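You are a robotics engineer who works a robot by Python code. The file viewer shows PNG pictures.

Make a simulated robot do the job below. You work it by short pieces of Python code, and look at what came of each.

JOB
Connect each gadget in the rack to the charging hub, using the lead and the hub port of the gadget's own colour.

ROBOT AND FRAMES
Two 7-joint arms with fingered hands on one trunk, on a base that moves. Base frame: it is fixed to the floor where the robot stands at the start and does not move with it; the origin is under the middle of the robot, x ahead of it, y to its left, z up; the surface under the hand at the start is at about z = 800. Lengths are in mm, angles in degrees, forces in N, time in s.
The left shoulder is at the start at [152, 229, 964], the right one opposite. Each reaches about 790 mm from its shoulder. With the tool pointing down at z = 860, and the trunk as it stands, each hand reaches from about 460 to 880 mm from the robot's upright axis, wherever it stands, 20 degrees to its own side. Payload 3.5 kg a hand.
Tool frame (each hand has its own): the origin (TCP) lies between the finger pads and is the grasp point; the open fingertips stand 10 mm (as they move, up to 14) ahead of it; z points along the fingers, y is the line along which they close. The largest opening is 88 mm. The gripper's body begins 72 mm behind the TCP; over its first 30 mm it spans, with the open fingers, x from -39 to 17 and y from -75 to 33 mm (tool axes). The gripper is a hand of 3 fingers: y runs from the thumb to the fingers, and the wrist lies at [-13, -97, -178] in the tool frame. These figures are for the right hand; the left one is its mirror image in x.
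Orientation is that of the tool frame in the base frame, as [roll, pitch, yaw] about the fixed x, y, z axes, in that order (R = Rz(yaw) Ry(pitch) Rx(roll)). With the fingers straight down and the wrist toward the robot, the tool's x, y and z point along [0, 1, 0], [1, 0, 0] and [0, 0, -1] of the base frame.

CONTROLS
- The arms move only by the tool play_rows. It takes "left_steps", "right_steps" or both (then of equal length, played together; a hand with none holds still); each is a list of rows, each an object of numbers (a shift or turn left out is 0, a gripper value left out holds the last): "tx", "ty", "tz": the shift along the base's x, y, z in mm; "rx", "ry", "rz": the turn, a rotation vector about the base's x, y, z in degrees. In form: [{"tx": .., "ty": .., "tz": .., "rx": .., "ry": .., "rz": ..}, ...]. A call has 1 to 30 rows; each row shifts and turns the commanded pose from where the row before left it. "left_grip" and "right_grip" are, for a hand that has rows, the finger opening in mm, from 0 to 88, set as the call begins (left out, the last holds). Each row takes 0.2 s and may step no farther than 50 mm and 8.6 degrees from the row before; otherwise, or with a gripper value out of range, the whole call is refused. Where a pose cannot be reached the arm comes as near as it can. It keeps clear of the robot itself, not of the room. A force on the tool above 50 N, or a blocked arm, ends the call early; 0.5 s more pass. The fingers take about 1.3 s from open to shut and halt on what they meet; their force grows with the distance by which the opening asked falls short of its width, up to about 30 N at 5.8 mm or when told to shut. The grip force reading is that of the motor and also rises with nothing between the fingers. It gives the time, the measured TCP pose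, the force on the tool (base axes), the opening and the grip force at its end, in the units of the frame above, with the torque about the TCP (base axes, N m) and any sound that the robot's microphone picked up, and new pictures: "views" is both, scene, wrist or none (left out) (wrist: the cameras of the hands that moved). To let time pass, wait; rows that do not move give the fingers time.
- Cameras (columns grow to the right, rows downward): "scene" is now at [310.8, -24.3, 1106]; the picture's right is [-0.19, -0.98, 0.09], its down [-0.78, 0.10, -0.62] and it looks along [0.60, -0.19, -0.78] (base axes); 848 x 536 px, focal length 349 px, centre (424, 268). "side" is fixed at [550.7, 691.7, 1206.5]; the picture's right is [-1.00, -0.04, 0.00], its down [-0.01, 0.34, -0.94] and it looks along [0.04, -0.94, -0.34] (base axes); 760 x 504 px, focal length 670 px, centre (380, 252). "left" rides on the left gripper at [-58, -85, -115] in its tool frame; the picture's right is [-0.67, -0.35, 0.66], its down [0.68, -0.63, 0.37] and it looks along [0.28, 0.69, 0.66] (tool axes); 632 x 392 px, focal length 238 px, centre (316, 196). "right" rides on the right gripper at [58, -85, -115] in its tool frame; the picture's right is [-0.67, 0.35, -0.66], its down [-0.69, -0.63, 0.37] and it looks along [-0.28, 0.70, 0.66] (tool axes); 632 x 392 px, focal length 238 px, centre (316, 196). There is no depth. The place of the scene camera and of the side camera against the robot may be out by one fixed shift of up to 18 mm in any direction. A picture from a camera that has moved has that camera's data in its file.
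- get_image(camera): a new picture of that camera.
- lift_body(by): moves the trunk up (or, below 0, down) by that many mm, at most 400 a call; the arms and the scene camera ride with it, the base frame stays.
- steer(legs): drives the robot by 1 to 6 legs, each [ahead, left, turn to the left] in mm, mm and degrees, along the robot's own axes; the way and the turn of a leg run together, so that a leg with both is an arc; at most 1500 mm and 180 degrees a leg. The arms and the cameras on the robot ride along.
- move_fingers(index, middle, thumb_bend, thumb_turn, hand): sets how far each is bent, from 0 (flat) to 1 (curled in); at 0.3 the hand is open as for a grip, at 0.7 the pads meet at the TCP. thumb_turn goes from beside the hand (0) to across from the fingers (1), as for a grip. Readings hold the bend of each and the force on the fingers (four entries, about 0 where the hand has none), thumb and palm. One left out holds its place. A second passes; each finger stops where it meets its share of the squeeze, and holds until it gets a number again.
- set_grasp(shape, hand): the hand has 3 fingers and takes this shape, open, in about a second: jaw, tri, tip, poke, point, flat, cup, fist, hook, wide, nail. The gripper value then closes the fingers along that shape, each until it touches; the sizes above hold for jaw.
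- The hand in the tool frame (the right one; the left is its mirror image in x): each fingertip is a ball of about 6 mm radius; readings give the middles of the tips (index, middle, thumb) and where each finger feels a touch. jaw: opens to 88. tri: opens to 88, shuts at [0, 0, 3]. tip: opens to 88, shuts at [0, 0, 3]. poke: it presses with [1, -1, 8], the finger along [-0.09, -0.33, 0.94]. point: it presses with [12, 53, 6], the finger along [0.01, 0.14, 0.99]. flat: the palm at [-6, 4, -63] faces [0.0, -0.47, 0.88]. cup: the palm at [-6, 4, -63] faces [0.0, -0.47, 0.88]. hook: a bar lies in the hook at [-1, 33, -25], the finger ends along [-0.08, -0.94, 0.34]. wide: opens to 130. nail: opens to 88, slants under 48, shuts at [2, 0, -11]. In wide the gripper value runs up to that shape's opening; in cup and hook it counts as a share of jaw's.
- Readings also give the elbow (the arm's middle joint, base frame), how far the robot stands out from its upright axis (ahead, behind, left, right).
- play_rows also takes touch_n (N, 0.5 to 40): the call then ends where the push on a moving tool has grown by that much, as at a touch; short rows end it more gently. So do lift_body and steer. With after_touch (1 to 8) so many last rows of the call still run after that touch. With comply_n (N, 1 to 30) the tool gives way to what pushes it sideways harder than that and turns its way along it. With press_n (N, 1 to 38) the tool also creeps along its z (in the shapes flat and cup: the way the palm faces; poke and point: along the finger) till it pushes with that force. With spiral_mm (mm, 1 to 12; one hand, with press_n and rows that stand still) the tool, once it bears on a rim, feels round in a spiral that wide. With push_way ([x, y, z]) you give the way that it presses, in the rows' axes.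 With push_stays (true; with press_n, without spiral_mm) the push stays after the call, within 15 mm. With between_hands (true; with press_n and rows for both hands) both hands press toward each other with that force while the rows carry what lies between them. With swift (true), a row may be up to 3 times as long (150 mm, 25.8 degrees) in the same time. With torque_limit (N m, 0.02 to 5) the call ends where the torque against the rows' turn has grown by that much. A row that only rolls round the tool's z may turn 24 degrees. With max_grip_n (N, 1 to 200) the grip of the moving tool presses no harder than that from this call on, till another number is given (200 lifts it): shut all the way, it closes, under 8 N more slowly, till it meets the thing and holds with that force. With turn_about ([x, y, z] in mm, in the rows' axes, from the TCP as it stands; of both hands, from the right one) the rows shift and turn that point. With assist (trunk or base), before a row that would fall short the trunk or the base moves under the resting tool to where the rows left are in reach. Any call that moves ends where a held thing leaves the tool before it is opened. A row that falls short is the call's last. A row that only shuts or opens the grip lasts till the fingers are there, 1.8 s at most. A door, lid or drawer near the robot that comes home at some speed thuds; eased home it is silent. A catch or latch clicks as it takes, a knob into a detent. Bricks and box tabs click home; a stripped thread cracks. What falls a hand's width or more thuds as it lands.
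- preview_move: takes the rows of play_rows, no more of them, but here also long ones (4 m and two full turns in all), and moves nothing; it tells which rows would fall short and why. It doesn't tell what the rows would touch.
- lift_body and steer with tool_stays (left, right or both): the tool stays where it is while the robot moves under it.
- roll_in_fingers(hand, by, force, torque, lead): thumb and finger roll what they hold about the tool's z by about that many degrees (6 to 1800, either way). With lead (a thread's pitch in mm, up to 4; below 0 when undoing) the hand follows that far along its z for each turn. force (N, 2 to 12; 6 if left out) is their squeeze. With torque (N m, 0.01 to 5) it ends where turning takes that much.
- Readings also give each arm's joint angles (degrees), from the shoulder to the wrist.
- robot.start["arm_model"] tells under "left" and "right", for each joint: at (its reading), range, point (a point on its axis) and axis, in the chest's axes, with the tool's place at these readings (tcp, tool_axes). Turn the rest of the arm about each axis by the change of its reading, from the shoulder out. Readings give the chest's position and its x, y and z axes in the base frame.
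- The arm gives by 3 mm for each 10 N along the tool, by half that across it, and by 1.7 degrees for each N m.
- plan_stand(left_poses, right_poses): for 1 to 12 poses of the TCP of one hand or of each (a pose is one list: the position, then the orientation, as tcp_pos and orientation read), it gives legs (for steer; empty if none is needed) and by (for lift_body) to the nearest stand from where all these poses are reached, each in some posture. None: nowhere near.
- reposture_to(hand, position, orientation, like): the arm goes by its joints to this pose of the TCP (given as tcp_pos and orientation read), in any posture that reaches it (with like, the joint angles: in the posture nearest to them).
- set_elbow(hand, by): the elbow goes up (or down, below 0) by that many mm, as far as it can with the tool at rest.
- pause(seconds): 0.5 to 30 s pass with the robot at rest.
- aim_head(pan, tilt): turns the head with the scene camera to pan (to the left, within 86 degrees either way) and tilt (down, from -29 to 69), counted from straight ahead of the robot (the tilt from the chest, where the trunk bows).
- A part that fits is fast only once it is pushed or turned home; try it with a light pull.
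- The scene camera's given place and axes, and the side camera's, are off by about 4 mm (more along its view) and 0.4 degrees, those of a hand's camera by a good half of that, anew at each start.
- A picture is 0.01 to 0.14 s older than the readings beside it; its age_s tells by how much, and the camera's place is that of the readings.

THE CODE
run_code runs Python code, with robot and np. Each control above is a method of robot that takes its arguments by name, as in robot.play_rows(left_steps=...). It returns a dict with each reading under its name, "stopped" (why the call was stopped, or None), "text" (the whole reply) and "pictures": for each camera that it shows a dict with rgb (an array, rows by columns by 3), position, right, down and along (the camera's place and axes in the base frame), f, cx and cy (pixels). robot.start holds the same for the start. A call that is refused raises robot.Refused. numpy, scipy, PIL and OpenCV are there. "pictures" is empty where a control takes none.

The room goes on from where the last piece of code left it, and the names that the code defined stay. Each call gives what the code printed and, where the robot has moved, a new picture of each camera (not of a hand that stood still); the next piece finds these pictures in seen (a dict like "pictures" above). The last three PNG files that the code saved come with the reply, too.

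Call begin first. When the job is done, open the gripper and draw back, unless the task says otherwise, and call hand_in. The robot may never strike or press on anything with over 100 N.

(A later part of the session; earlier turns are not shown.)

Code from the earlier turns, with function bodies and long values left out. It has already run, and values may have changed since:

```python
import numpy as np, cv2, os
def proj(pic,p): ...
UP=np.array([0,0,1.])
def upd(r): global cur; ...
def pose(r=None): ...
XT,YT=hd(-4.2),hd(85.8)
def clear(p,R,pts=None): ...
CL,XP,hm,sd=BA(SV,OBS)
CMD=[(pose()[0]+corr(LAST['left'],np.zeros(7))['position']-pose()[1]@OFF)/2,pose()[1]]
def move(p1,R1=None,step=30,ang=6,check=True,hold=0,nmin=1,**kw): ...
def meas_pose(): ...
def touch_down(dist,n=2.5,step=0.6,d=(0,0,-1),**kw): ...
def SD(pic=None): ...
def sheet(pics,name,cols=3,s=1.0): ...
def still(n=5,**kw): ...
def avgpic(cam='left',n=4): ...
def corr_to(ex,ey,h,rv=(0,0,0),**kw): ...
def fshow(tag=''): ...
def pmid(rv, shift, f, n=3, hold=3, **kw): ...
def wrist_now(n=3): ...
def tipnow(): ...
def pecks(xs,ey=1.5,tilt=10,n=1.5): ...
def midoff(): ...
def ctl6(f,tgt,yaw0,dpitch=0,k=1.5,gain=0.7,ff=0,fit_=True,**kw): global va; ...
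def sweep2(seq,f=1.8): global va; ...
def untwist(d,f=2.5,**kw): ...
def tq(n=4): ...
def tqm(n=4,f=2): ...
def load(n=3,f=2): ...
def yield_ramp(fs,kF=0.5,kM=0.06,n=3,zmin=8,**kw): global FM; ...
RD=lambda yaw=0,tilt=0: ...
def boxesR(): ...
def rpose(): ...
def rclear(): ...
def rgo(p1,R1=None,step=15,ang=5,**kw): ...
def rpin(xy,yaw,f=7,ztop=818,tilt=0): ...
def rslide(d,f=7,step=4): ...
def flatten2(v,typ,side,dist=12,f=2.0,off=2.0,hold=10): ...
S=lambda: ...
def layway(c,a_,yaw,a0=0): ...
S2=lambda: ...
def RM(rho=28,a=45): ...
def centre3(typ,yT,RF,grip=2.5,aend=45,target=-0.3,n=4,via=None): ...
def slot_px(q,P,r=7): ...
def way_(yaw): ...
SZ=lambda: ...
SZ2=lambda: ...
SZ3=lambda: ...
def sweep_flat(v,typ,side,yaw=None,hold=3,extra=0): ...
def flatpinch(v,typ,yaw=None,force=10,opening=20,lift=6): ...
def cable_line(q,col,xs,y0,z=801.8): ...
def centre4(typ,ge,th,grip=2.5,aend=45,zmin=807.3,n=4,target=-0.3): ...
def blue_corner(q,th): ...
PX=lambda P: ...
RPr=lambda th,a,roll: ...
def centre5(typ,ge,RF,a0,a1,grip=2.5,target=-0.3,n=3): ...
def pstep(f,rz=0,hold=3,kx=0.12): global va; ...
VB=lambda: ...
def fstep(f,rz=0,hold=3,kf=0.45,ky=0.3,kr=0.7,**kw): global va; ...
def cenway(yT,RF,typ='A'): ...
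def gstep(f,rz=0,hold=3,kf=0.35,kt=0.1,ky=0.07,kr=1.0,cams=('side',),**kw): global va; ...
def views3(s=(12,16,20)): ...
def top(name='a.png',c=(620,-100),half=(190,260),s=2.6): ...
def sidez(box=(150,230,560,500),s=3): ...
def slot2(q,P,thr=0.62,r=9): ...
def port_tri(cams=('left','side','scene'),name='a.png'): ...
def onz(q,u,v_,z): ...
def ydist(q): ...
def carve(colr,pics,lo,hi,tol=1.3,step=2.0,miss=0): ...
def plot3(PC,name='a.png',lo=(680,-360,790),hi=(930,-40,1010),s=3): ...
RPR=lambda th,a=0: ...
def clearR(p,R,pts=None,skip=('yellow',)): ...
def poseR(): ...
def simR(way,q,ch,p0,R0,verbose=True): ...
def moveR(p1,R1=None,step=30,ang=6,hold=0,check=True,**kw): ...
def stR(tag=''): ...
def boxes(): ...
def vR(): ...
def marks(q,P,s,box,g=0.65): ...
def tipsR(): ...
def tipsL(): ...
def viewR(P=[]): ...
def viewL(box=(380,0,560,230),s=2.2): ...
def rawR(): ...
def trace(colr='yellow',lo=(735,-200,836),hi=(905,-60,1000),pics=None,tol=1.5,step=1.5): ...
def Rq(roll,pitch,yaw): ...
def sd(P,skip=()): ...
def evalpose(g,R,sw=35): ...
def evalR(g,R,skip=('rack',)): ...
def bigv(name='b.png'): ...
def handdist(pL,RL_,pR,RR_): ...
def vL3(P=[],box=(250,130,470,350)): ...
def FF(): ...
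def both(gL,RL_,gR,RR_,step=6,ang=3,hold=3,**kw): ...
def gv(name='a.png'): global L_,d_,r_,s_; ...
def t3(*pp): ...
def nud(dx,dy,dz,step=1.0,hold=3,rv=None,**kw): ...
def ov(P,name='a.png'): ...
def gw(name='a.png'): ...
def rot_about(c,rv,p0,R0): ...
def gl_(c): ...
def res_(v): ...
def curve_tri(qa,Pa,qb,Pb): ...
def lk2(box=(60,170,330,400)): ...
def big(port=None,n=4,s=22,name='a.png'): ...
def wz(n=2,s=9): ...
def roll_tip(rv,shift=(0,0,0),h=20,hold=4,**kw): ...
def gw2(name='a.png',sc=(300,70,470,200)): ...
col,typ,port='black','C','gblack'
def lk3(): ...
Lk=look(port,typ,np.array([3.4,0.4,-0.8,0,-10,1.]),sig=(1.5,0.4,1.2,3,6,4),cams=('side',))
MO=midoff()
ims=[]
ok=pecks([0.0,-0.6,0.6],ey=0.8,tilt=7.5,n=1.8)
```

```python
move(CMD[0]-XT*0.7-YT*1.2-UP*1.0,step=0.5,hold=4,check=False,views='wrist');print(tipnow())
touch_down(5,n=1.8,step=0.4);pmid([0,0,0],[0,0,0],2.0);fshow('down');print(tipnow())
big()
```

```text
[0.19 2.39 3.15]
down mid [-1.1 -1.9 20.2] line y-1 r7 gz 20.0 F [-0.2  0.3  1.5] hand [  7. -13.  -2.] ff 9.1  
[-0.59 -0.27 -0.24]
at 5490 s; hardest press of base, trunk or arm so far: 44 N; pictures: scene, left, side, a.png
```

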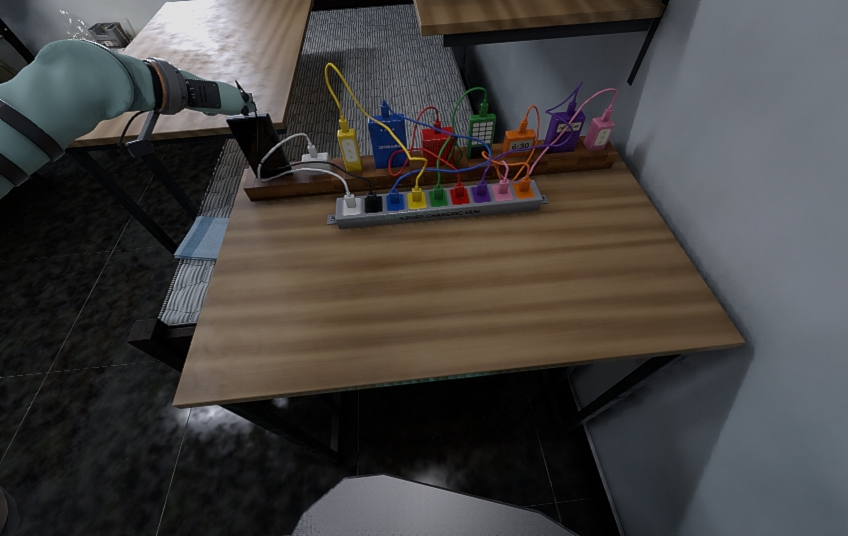

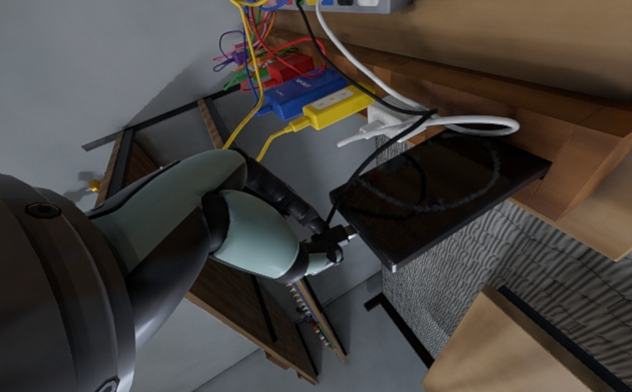

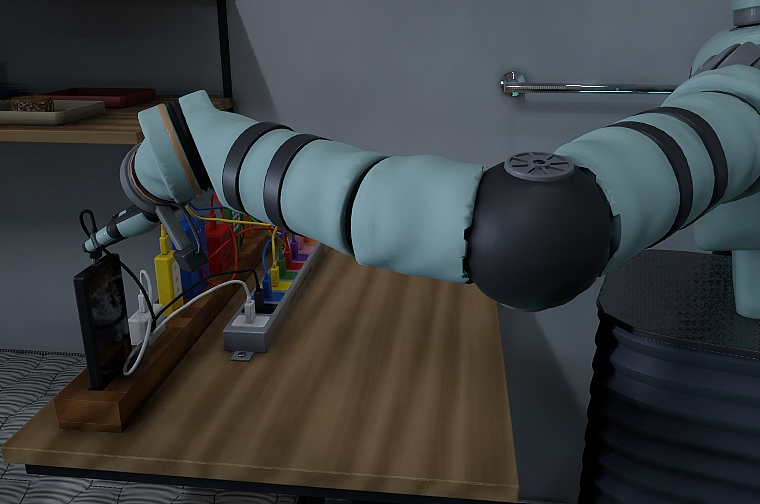

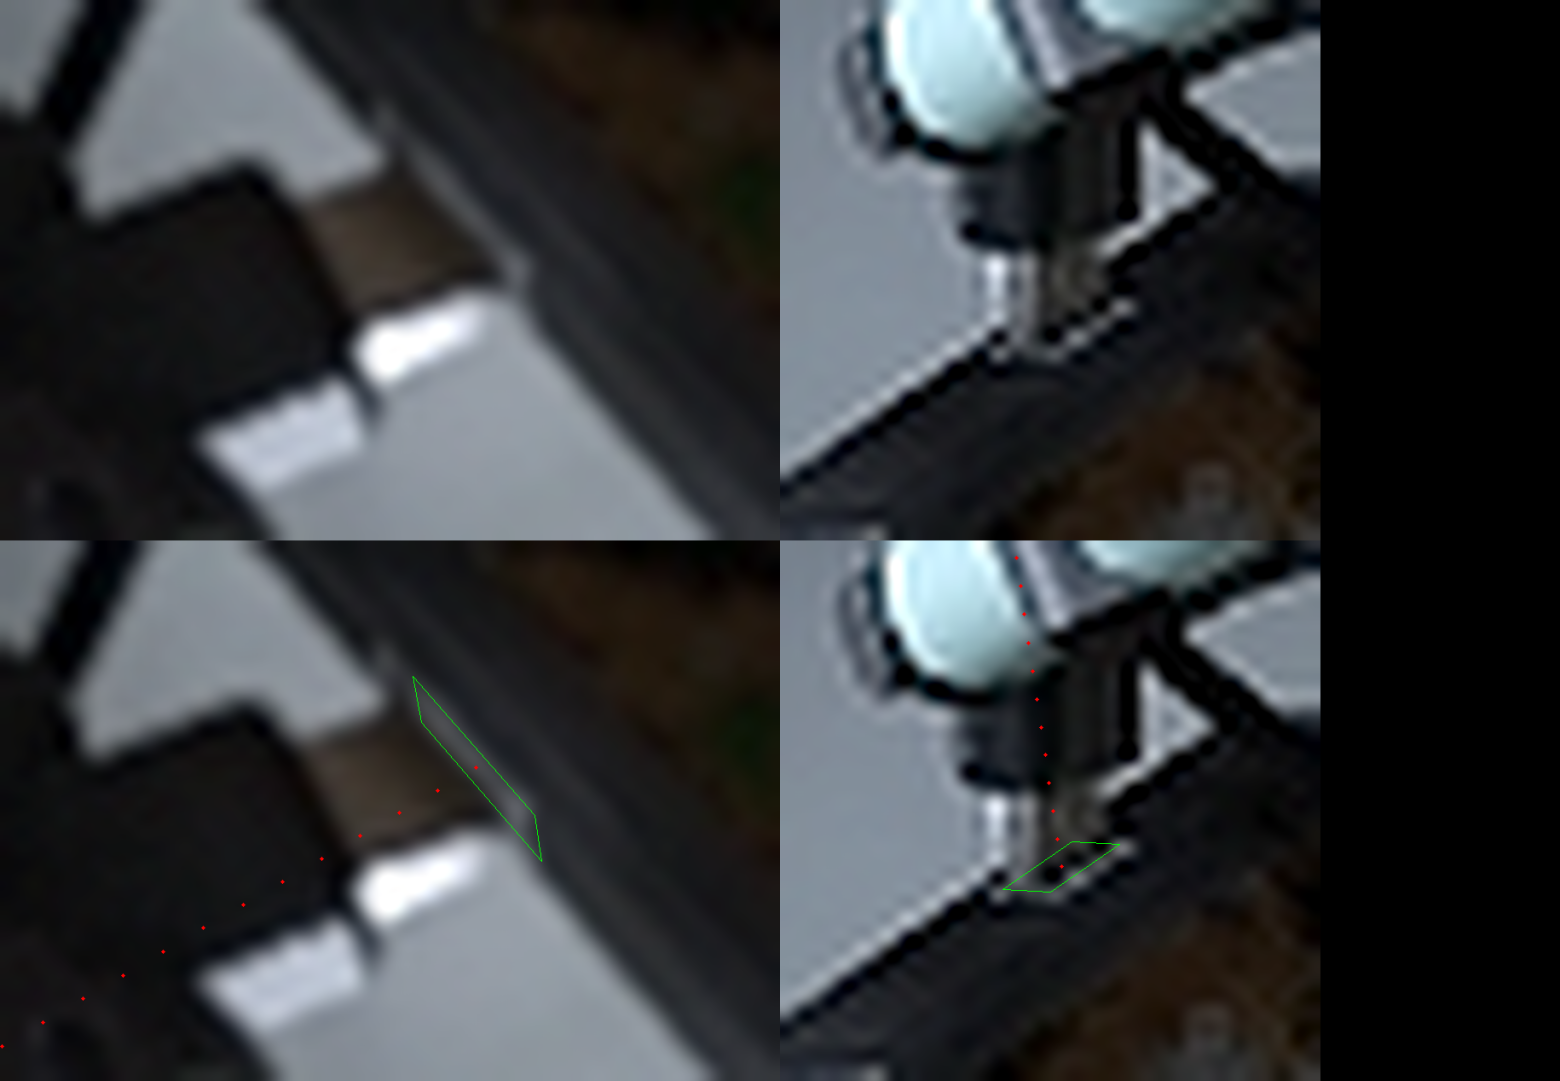

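```python
def wz(n=2,s=9):
    w_,k=wrist_now();w_=dict(w_);w_['rgb']=avgpic('left',n)['rgb'];box=(322,212,378,254)
    c=w_['rgb'][box[1]:box[3],box[0]:box[2]].astype(float);lo,hi=np.percentile(c,0.5),np.percentile(c,97)
    im=cv2.resize((np.clip((c-lo)/(hi-lo),0,1)**0.55*255).astype(np.uint8),None,fx=s,fy=s,interpolation=cv2.INTER_LANCZOS4)
    for h in range(0,26,2): cv2.circle(im,tuple(np.round((proj(w_,XP[port]+UP*h).ravel()[:2]-box[:2])*s).astype(int)),1,(255,0,0),-1)
    return im
W=[]
for i in range(3):
    pmid(-XT*2.6+UP*(3,-3,2)[i],YT*0.7-XT*0.15,2.4);fshow('up');W.append(wz())
sheet(W,'a.png',3);big(name='b.png')
```

```text
up mid [-0.3 -1.  19.4] line y2 r5 gz 19.3 F [-0.3 -0.   2.4] hand [  5. -13.   1.] ff 9.2  
up mid [-2.  -0.2 17.9] line y1 r3 gz 17.6 F [-0.1  0.   2.3] hand [  2. -13.  -2.] ff 9.2  
up mid [-1.4  1.4 18.2] line y2 r-1 gz 18.1 F [ 0.2 -0.1  2.2] hand [ -1. -13.   1.] ff 9.3
at 5498 s; hardest press of base, trunk or arm so far: 44 N; pictures: scene, left, side, a.png, b.png
```

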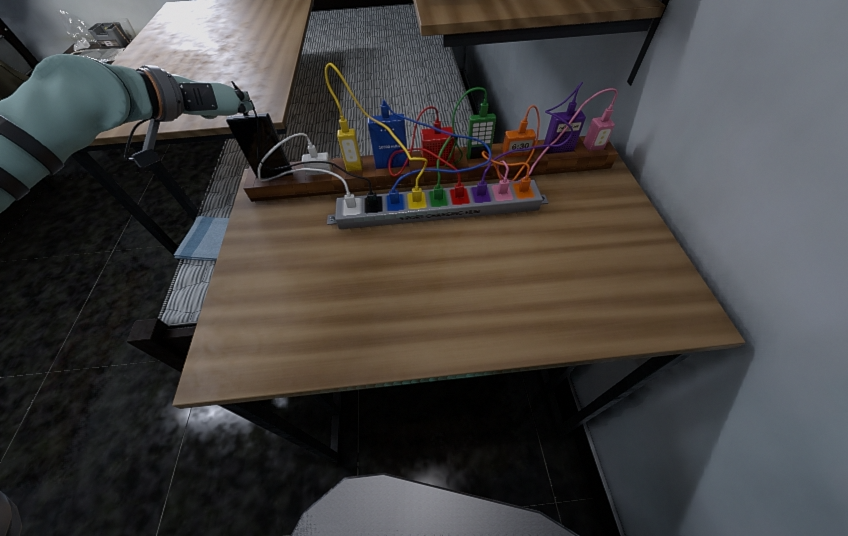

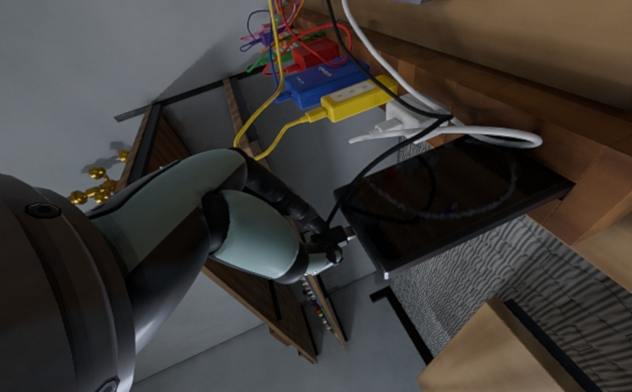

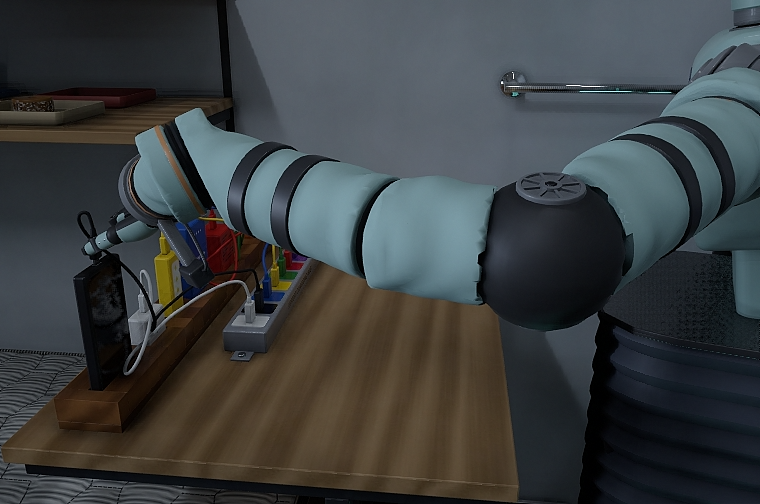

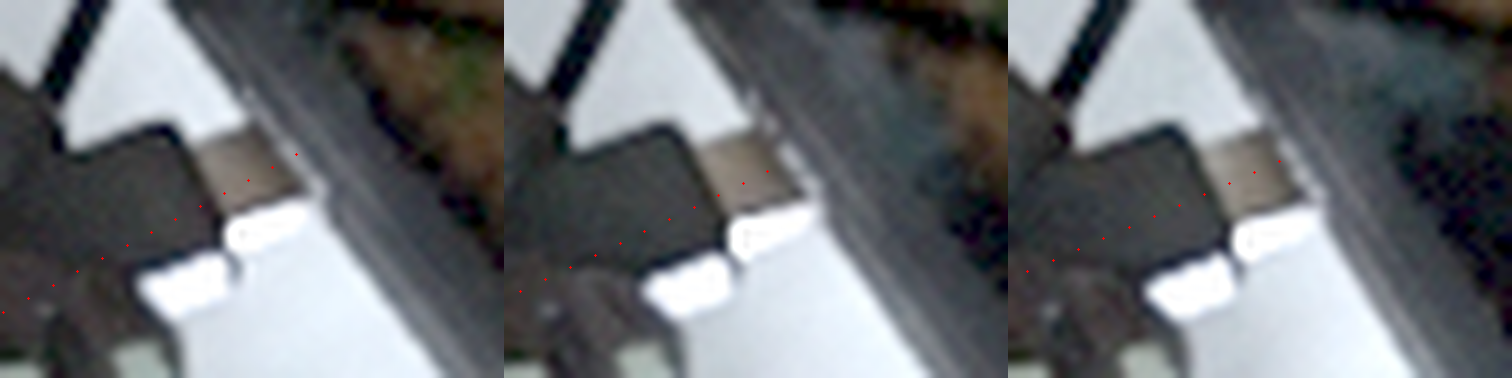

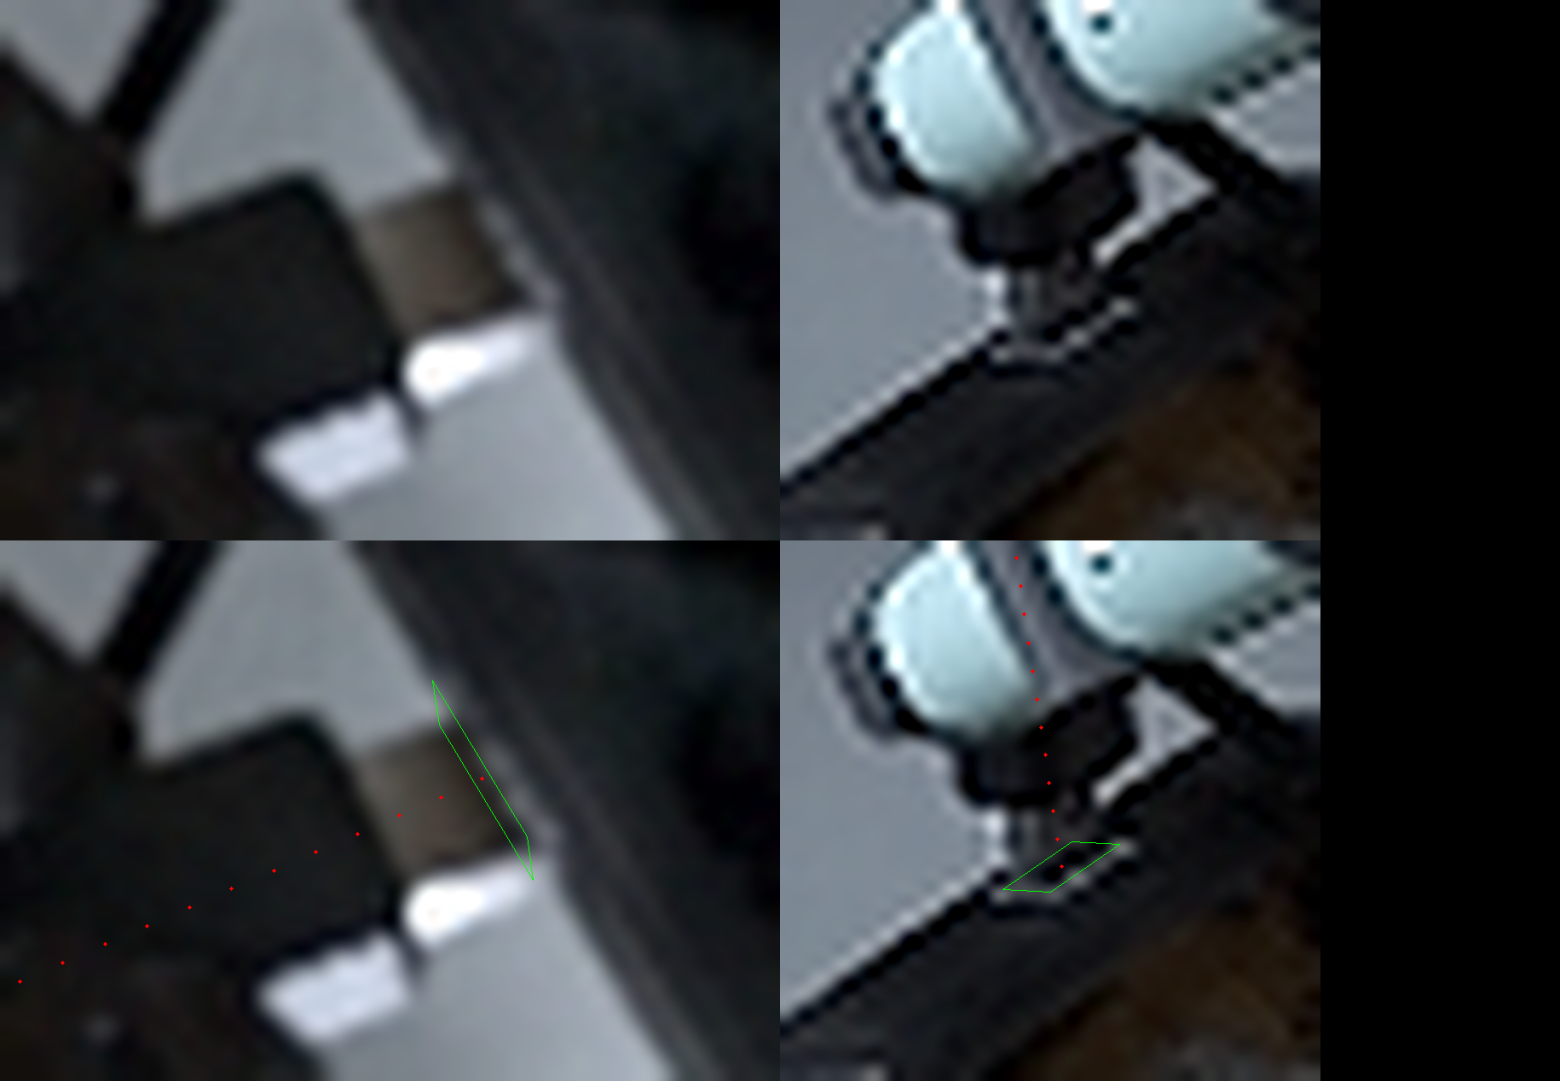

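```python
tgt=(-1.0,0.9)
still(4,left_grip=0,max_grip_n=7.5); fshow('start')
ims=[];W=[wz()]
for i in range(3):
    if ctl6(3.2,tgt,0,dpitch=4.3,k=1.0,gain=0.5,fit_=False): break
    W.append(wz())
sheet(W,'a.png',2,1)
big(name='b.png')
```

```text
start mid [-1.  -0.1 17.5] line y2 r8 gz 18.0 F [-0.3 -0.1  2.4] hand [ -1. -13.   1.] ff 7.6  
f3.2 mid [-0.9 -0.2 17.2] line y0 r8 gz 17.7 F [ 0.1 -0.8  3.1] hand [-1. -9. -1.] ff 7.6  
f3.2 mid [-1.1 -0.6 15.9] line y-1 r6 gz 16.4 F [ 0.2 -0.7  3.1] hand [-3. -4. -1.] ff 7.6  
f3.2 mid [-1.3  0.7 15.4] line y-0 r5 gz 15.9 F [ 0.2 -1.   3.7] hand [-4. -0. -0.] ff 7.7
at 5503 s; hardest press of base, trunk or arm so far: 44 N; pictures: scene, left, side, a.png, b.png
```

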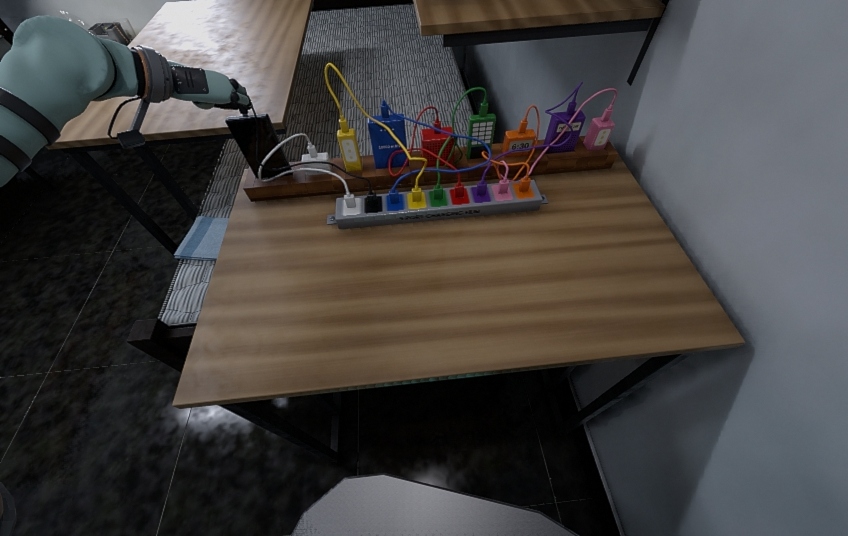

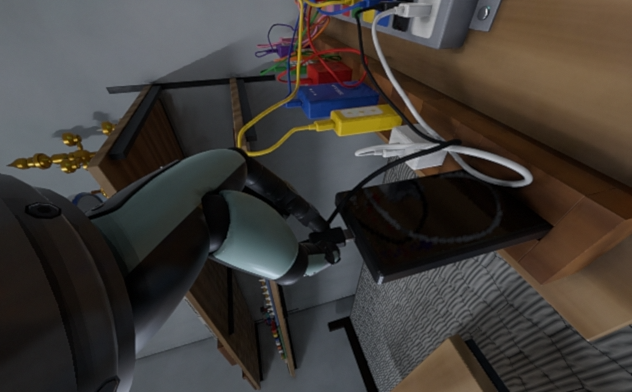

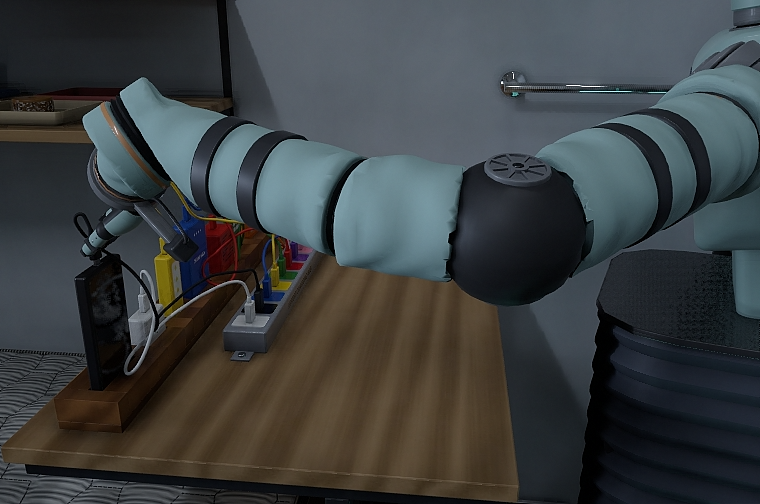

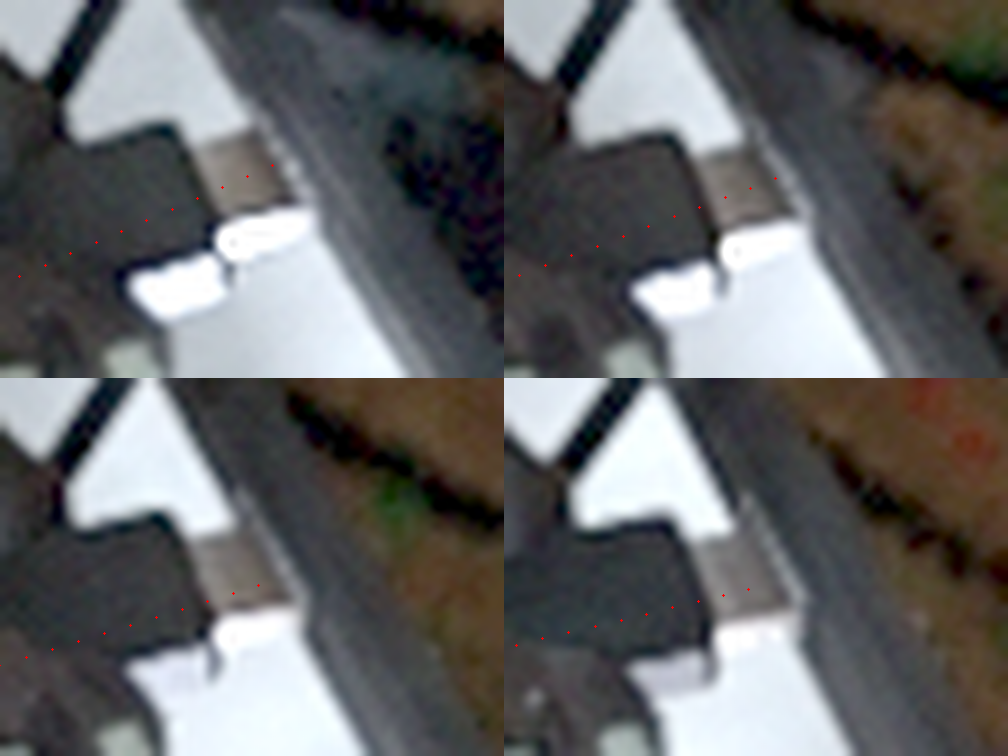

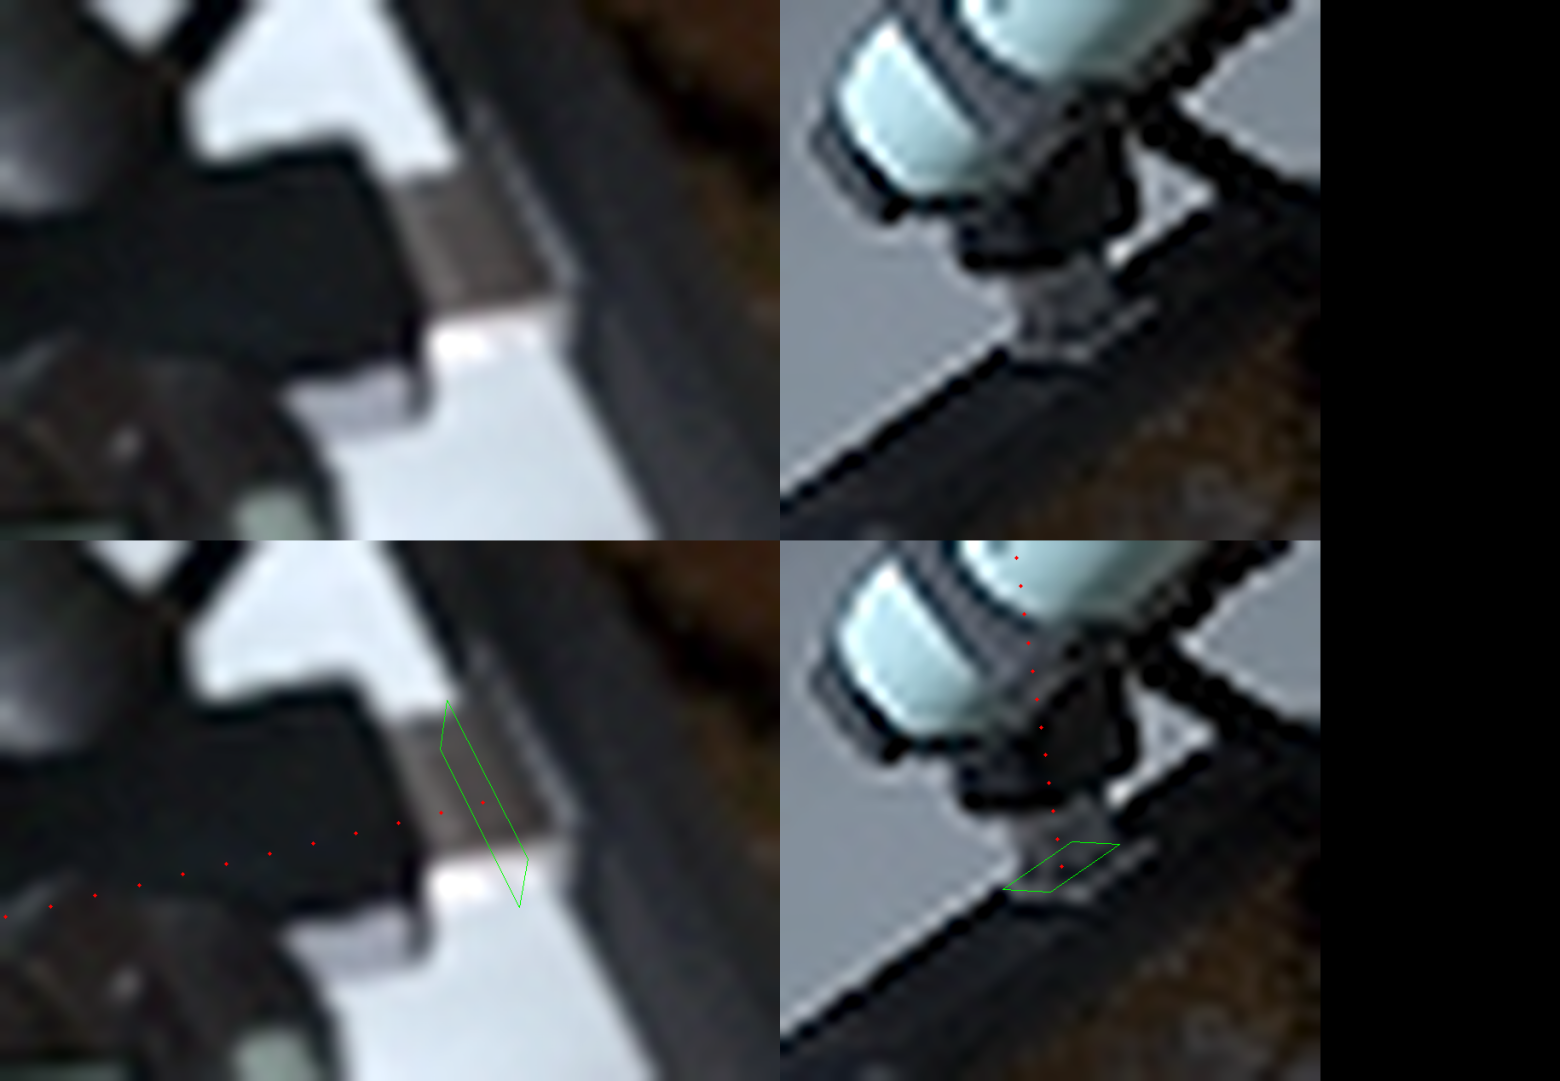

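```python
ims=[];W=[]
for i in range(3):
    if ctl6(3.3,tgt,0,dpitch=4.0,k=1.0,gain=0.5,fit_=False): break
    W.append(wz())
sheet(W,'a.png',2,1)
big(name='b.png'); print(cur['left_joint angles'] if 'left_joint angles' in cur else [k for k in cur])
```

```text
f3.3 mid [ 0.5 -0.  16.4] line y-3 r6 gz 16.4 F [ 0.2 -0.4  3.4] hand [-5.  4.  0.] ff 7.7  
f3.3 mid [-1.4  1.  17.3] line y-2 r5 gz 17.3 F [ 0.6 -0.8  3.6] hand [-6.  8.  2.] ff 7.8  
f3.3 mid [-1.8  1.7 16. ] line y3 r2 gz 16.4 F [ 0.6 -0.8  2.5] hand [-7. 12.  4.] ff 7.7  
[54.1, 74.1, -28.5, 68.9, 127.4, -65.1, -65.6]
at 5507 s; hardest press of base, trunk or arm so far: 44 N; pictures: scene, left, side, a.png, b.png
```

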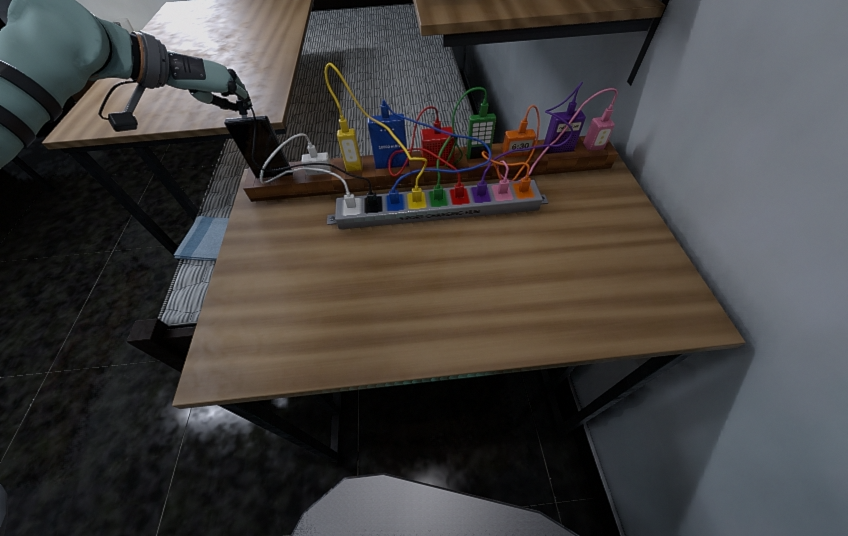

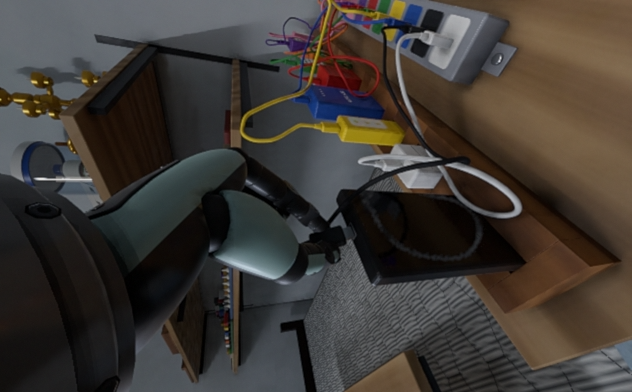

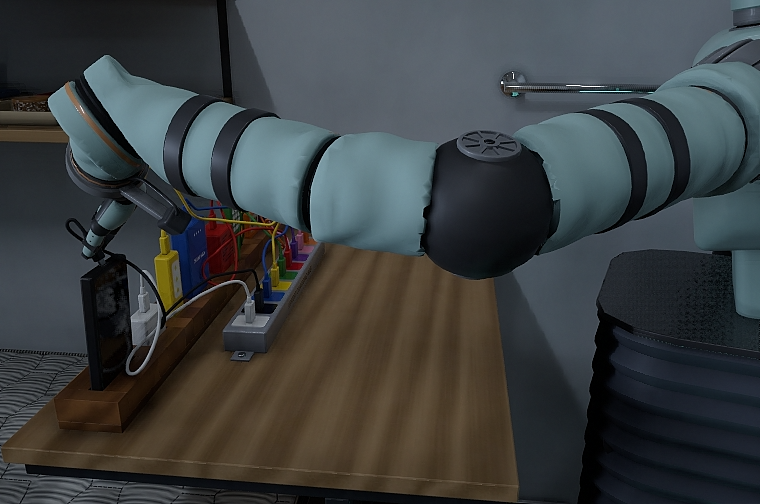

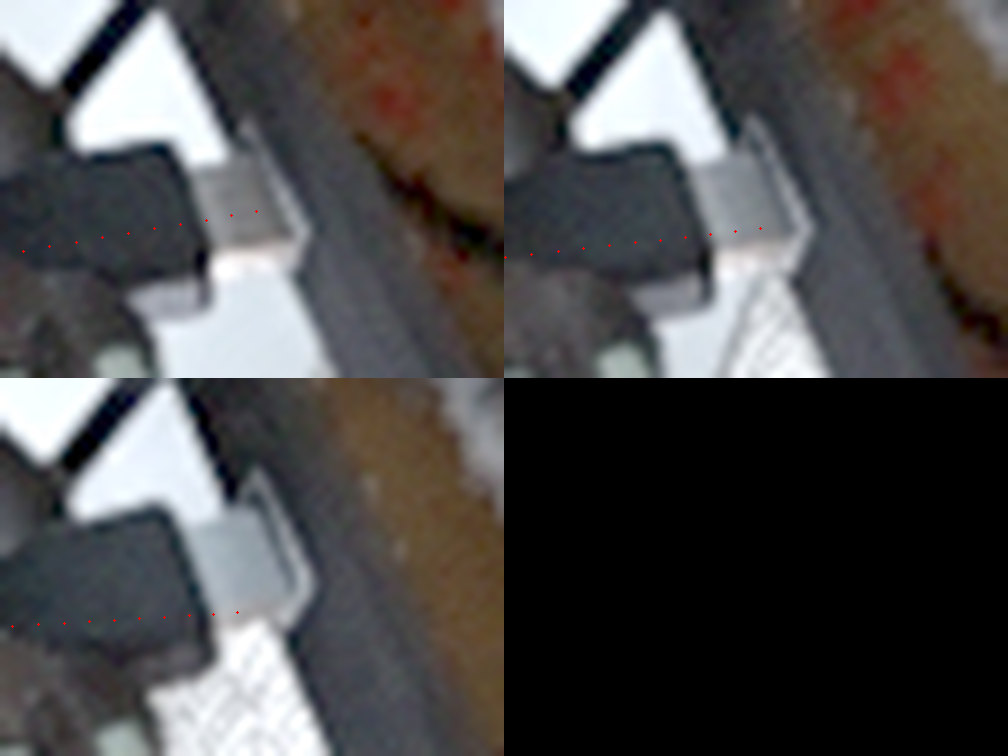

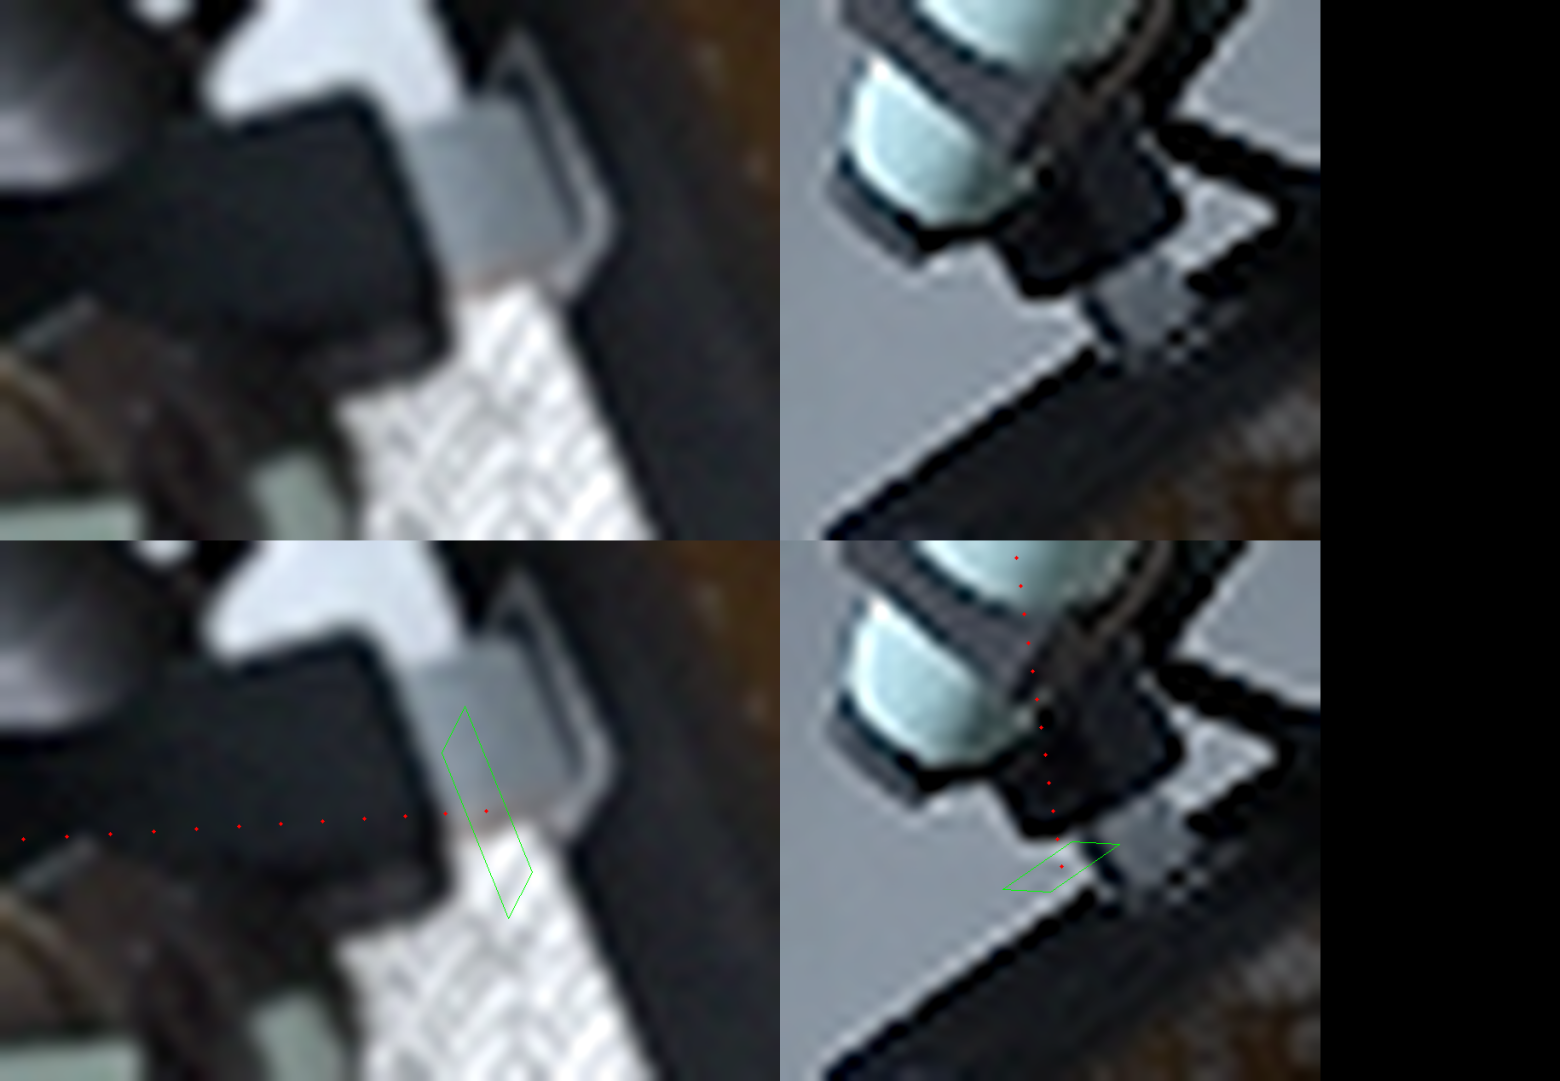

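```python
def sz(n=3,s=12):
    d_=SD(avgpic('side',n));u,v_=proj(d_,XP[port]+UP*4).ravel()[:2];b=(int(u)-18,int(v_)-20);box=(*b,b[0]+42,b[1]+32)
    c=d_['rgb'][box[1]:box[3],box[0]:box[2]].astype(float);lo,hi=np.percentile(c,0.5),np.percentile(c,99.5)
    im=cv2.resize((np.clip((c-lo)/(hi-lo),0,1)**0.7*255).astype(np.uint8),None,fx=s,fy=s,interpolation=cv2.INTER_LANCZOS4)
    for h in range(0,26,2): cv2.circle(im,tuple(np.round((proj(d_,XP[port]+UP*h).ravel()[:2]-b)*s).astype(int)),1,(255,0,0),-1)
    return im
W=[]
for i in range(2):
    pmid(UP*-1.0,-XT*1.6,2.5);fshow();W+=[wz(),sz()]
sheet(W,'a.png',2,1)
```

```text
 mid [-2.3  1.6 15.5] line y2 r2 gz 16.0 F [ 1.3 -0.9  3.5] hand [-7. 12.  3.] ff 7.7  
 mid [-3.9  1.4 15.3] line y1 r2 gz 15.7 F [ 1.3 -0.7  3. ] hand [-7. 12.  2.] ff 7.5
at 5510 s; hardest press of base, trunk or arm so far: 44 N; pictures: scene, side, a.png
```

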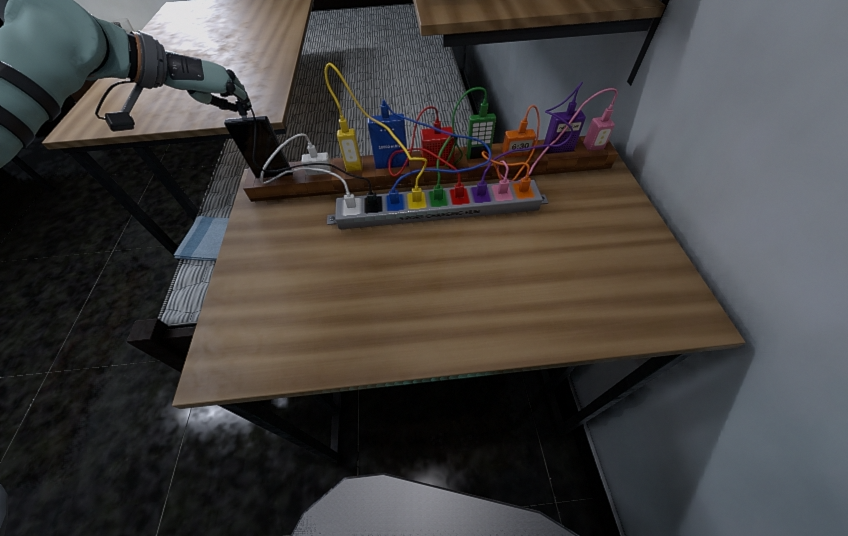

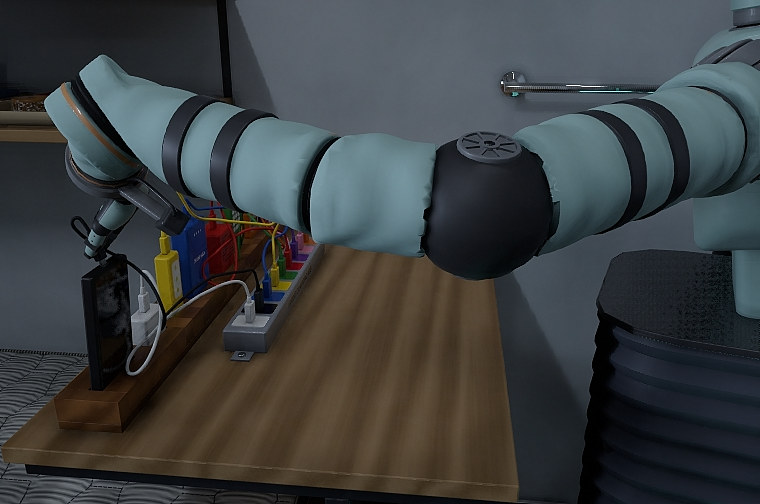

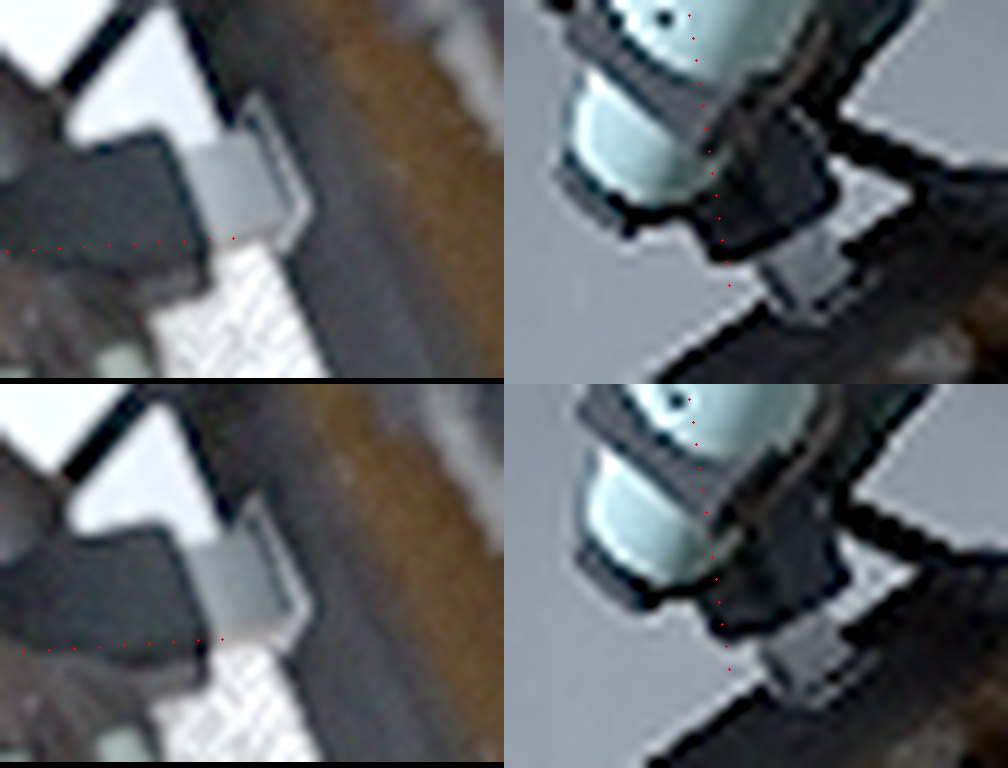

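```python
W=[]
for i in range(3):
    pmid([0,0,0],-XT*1.3,2.7);fshow();W+=[wz(),sz()]
sheet(W,'a.png',2,1)
```

```text
mid [-5.9  0.6 16.1] line y1 r2 gz 16.5 F [ 1.3 -0.7  3. ] hand [-7. 12.  2.] ff 7.5  
 mid [-5.7  0.9 16.3] line y2 r2 gz 16.7 F [ 1.3 -0.6  2.6] hand [-7. 12.  2.] ff 7.5  
 mid [-6.   0.7 18. ] line y-1 r5 gz 17.8 F [ 1.3 -0.3  2.8] hand [-7. 12.  2.] ff 7.6
at 5515 s; hardest press of base, trunk or arm so far: 44 N; pictures: scene, side, a.png
```

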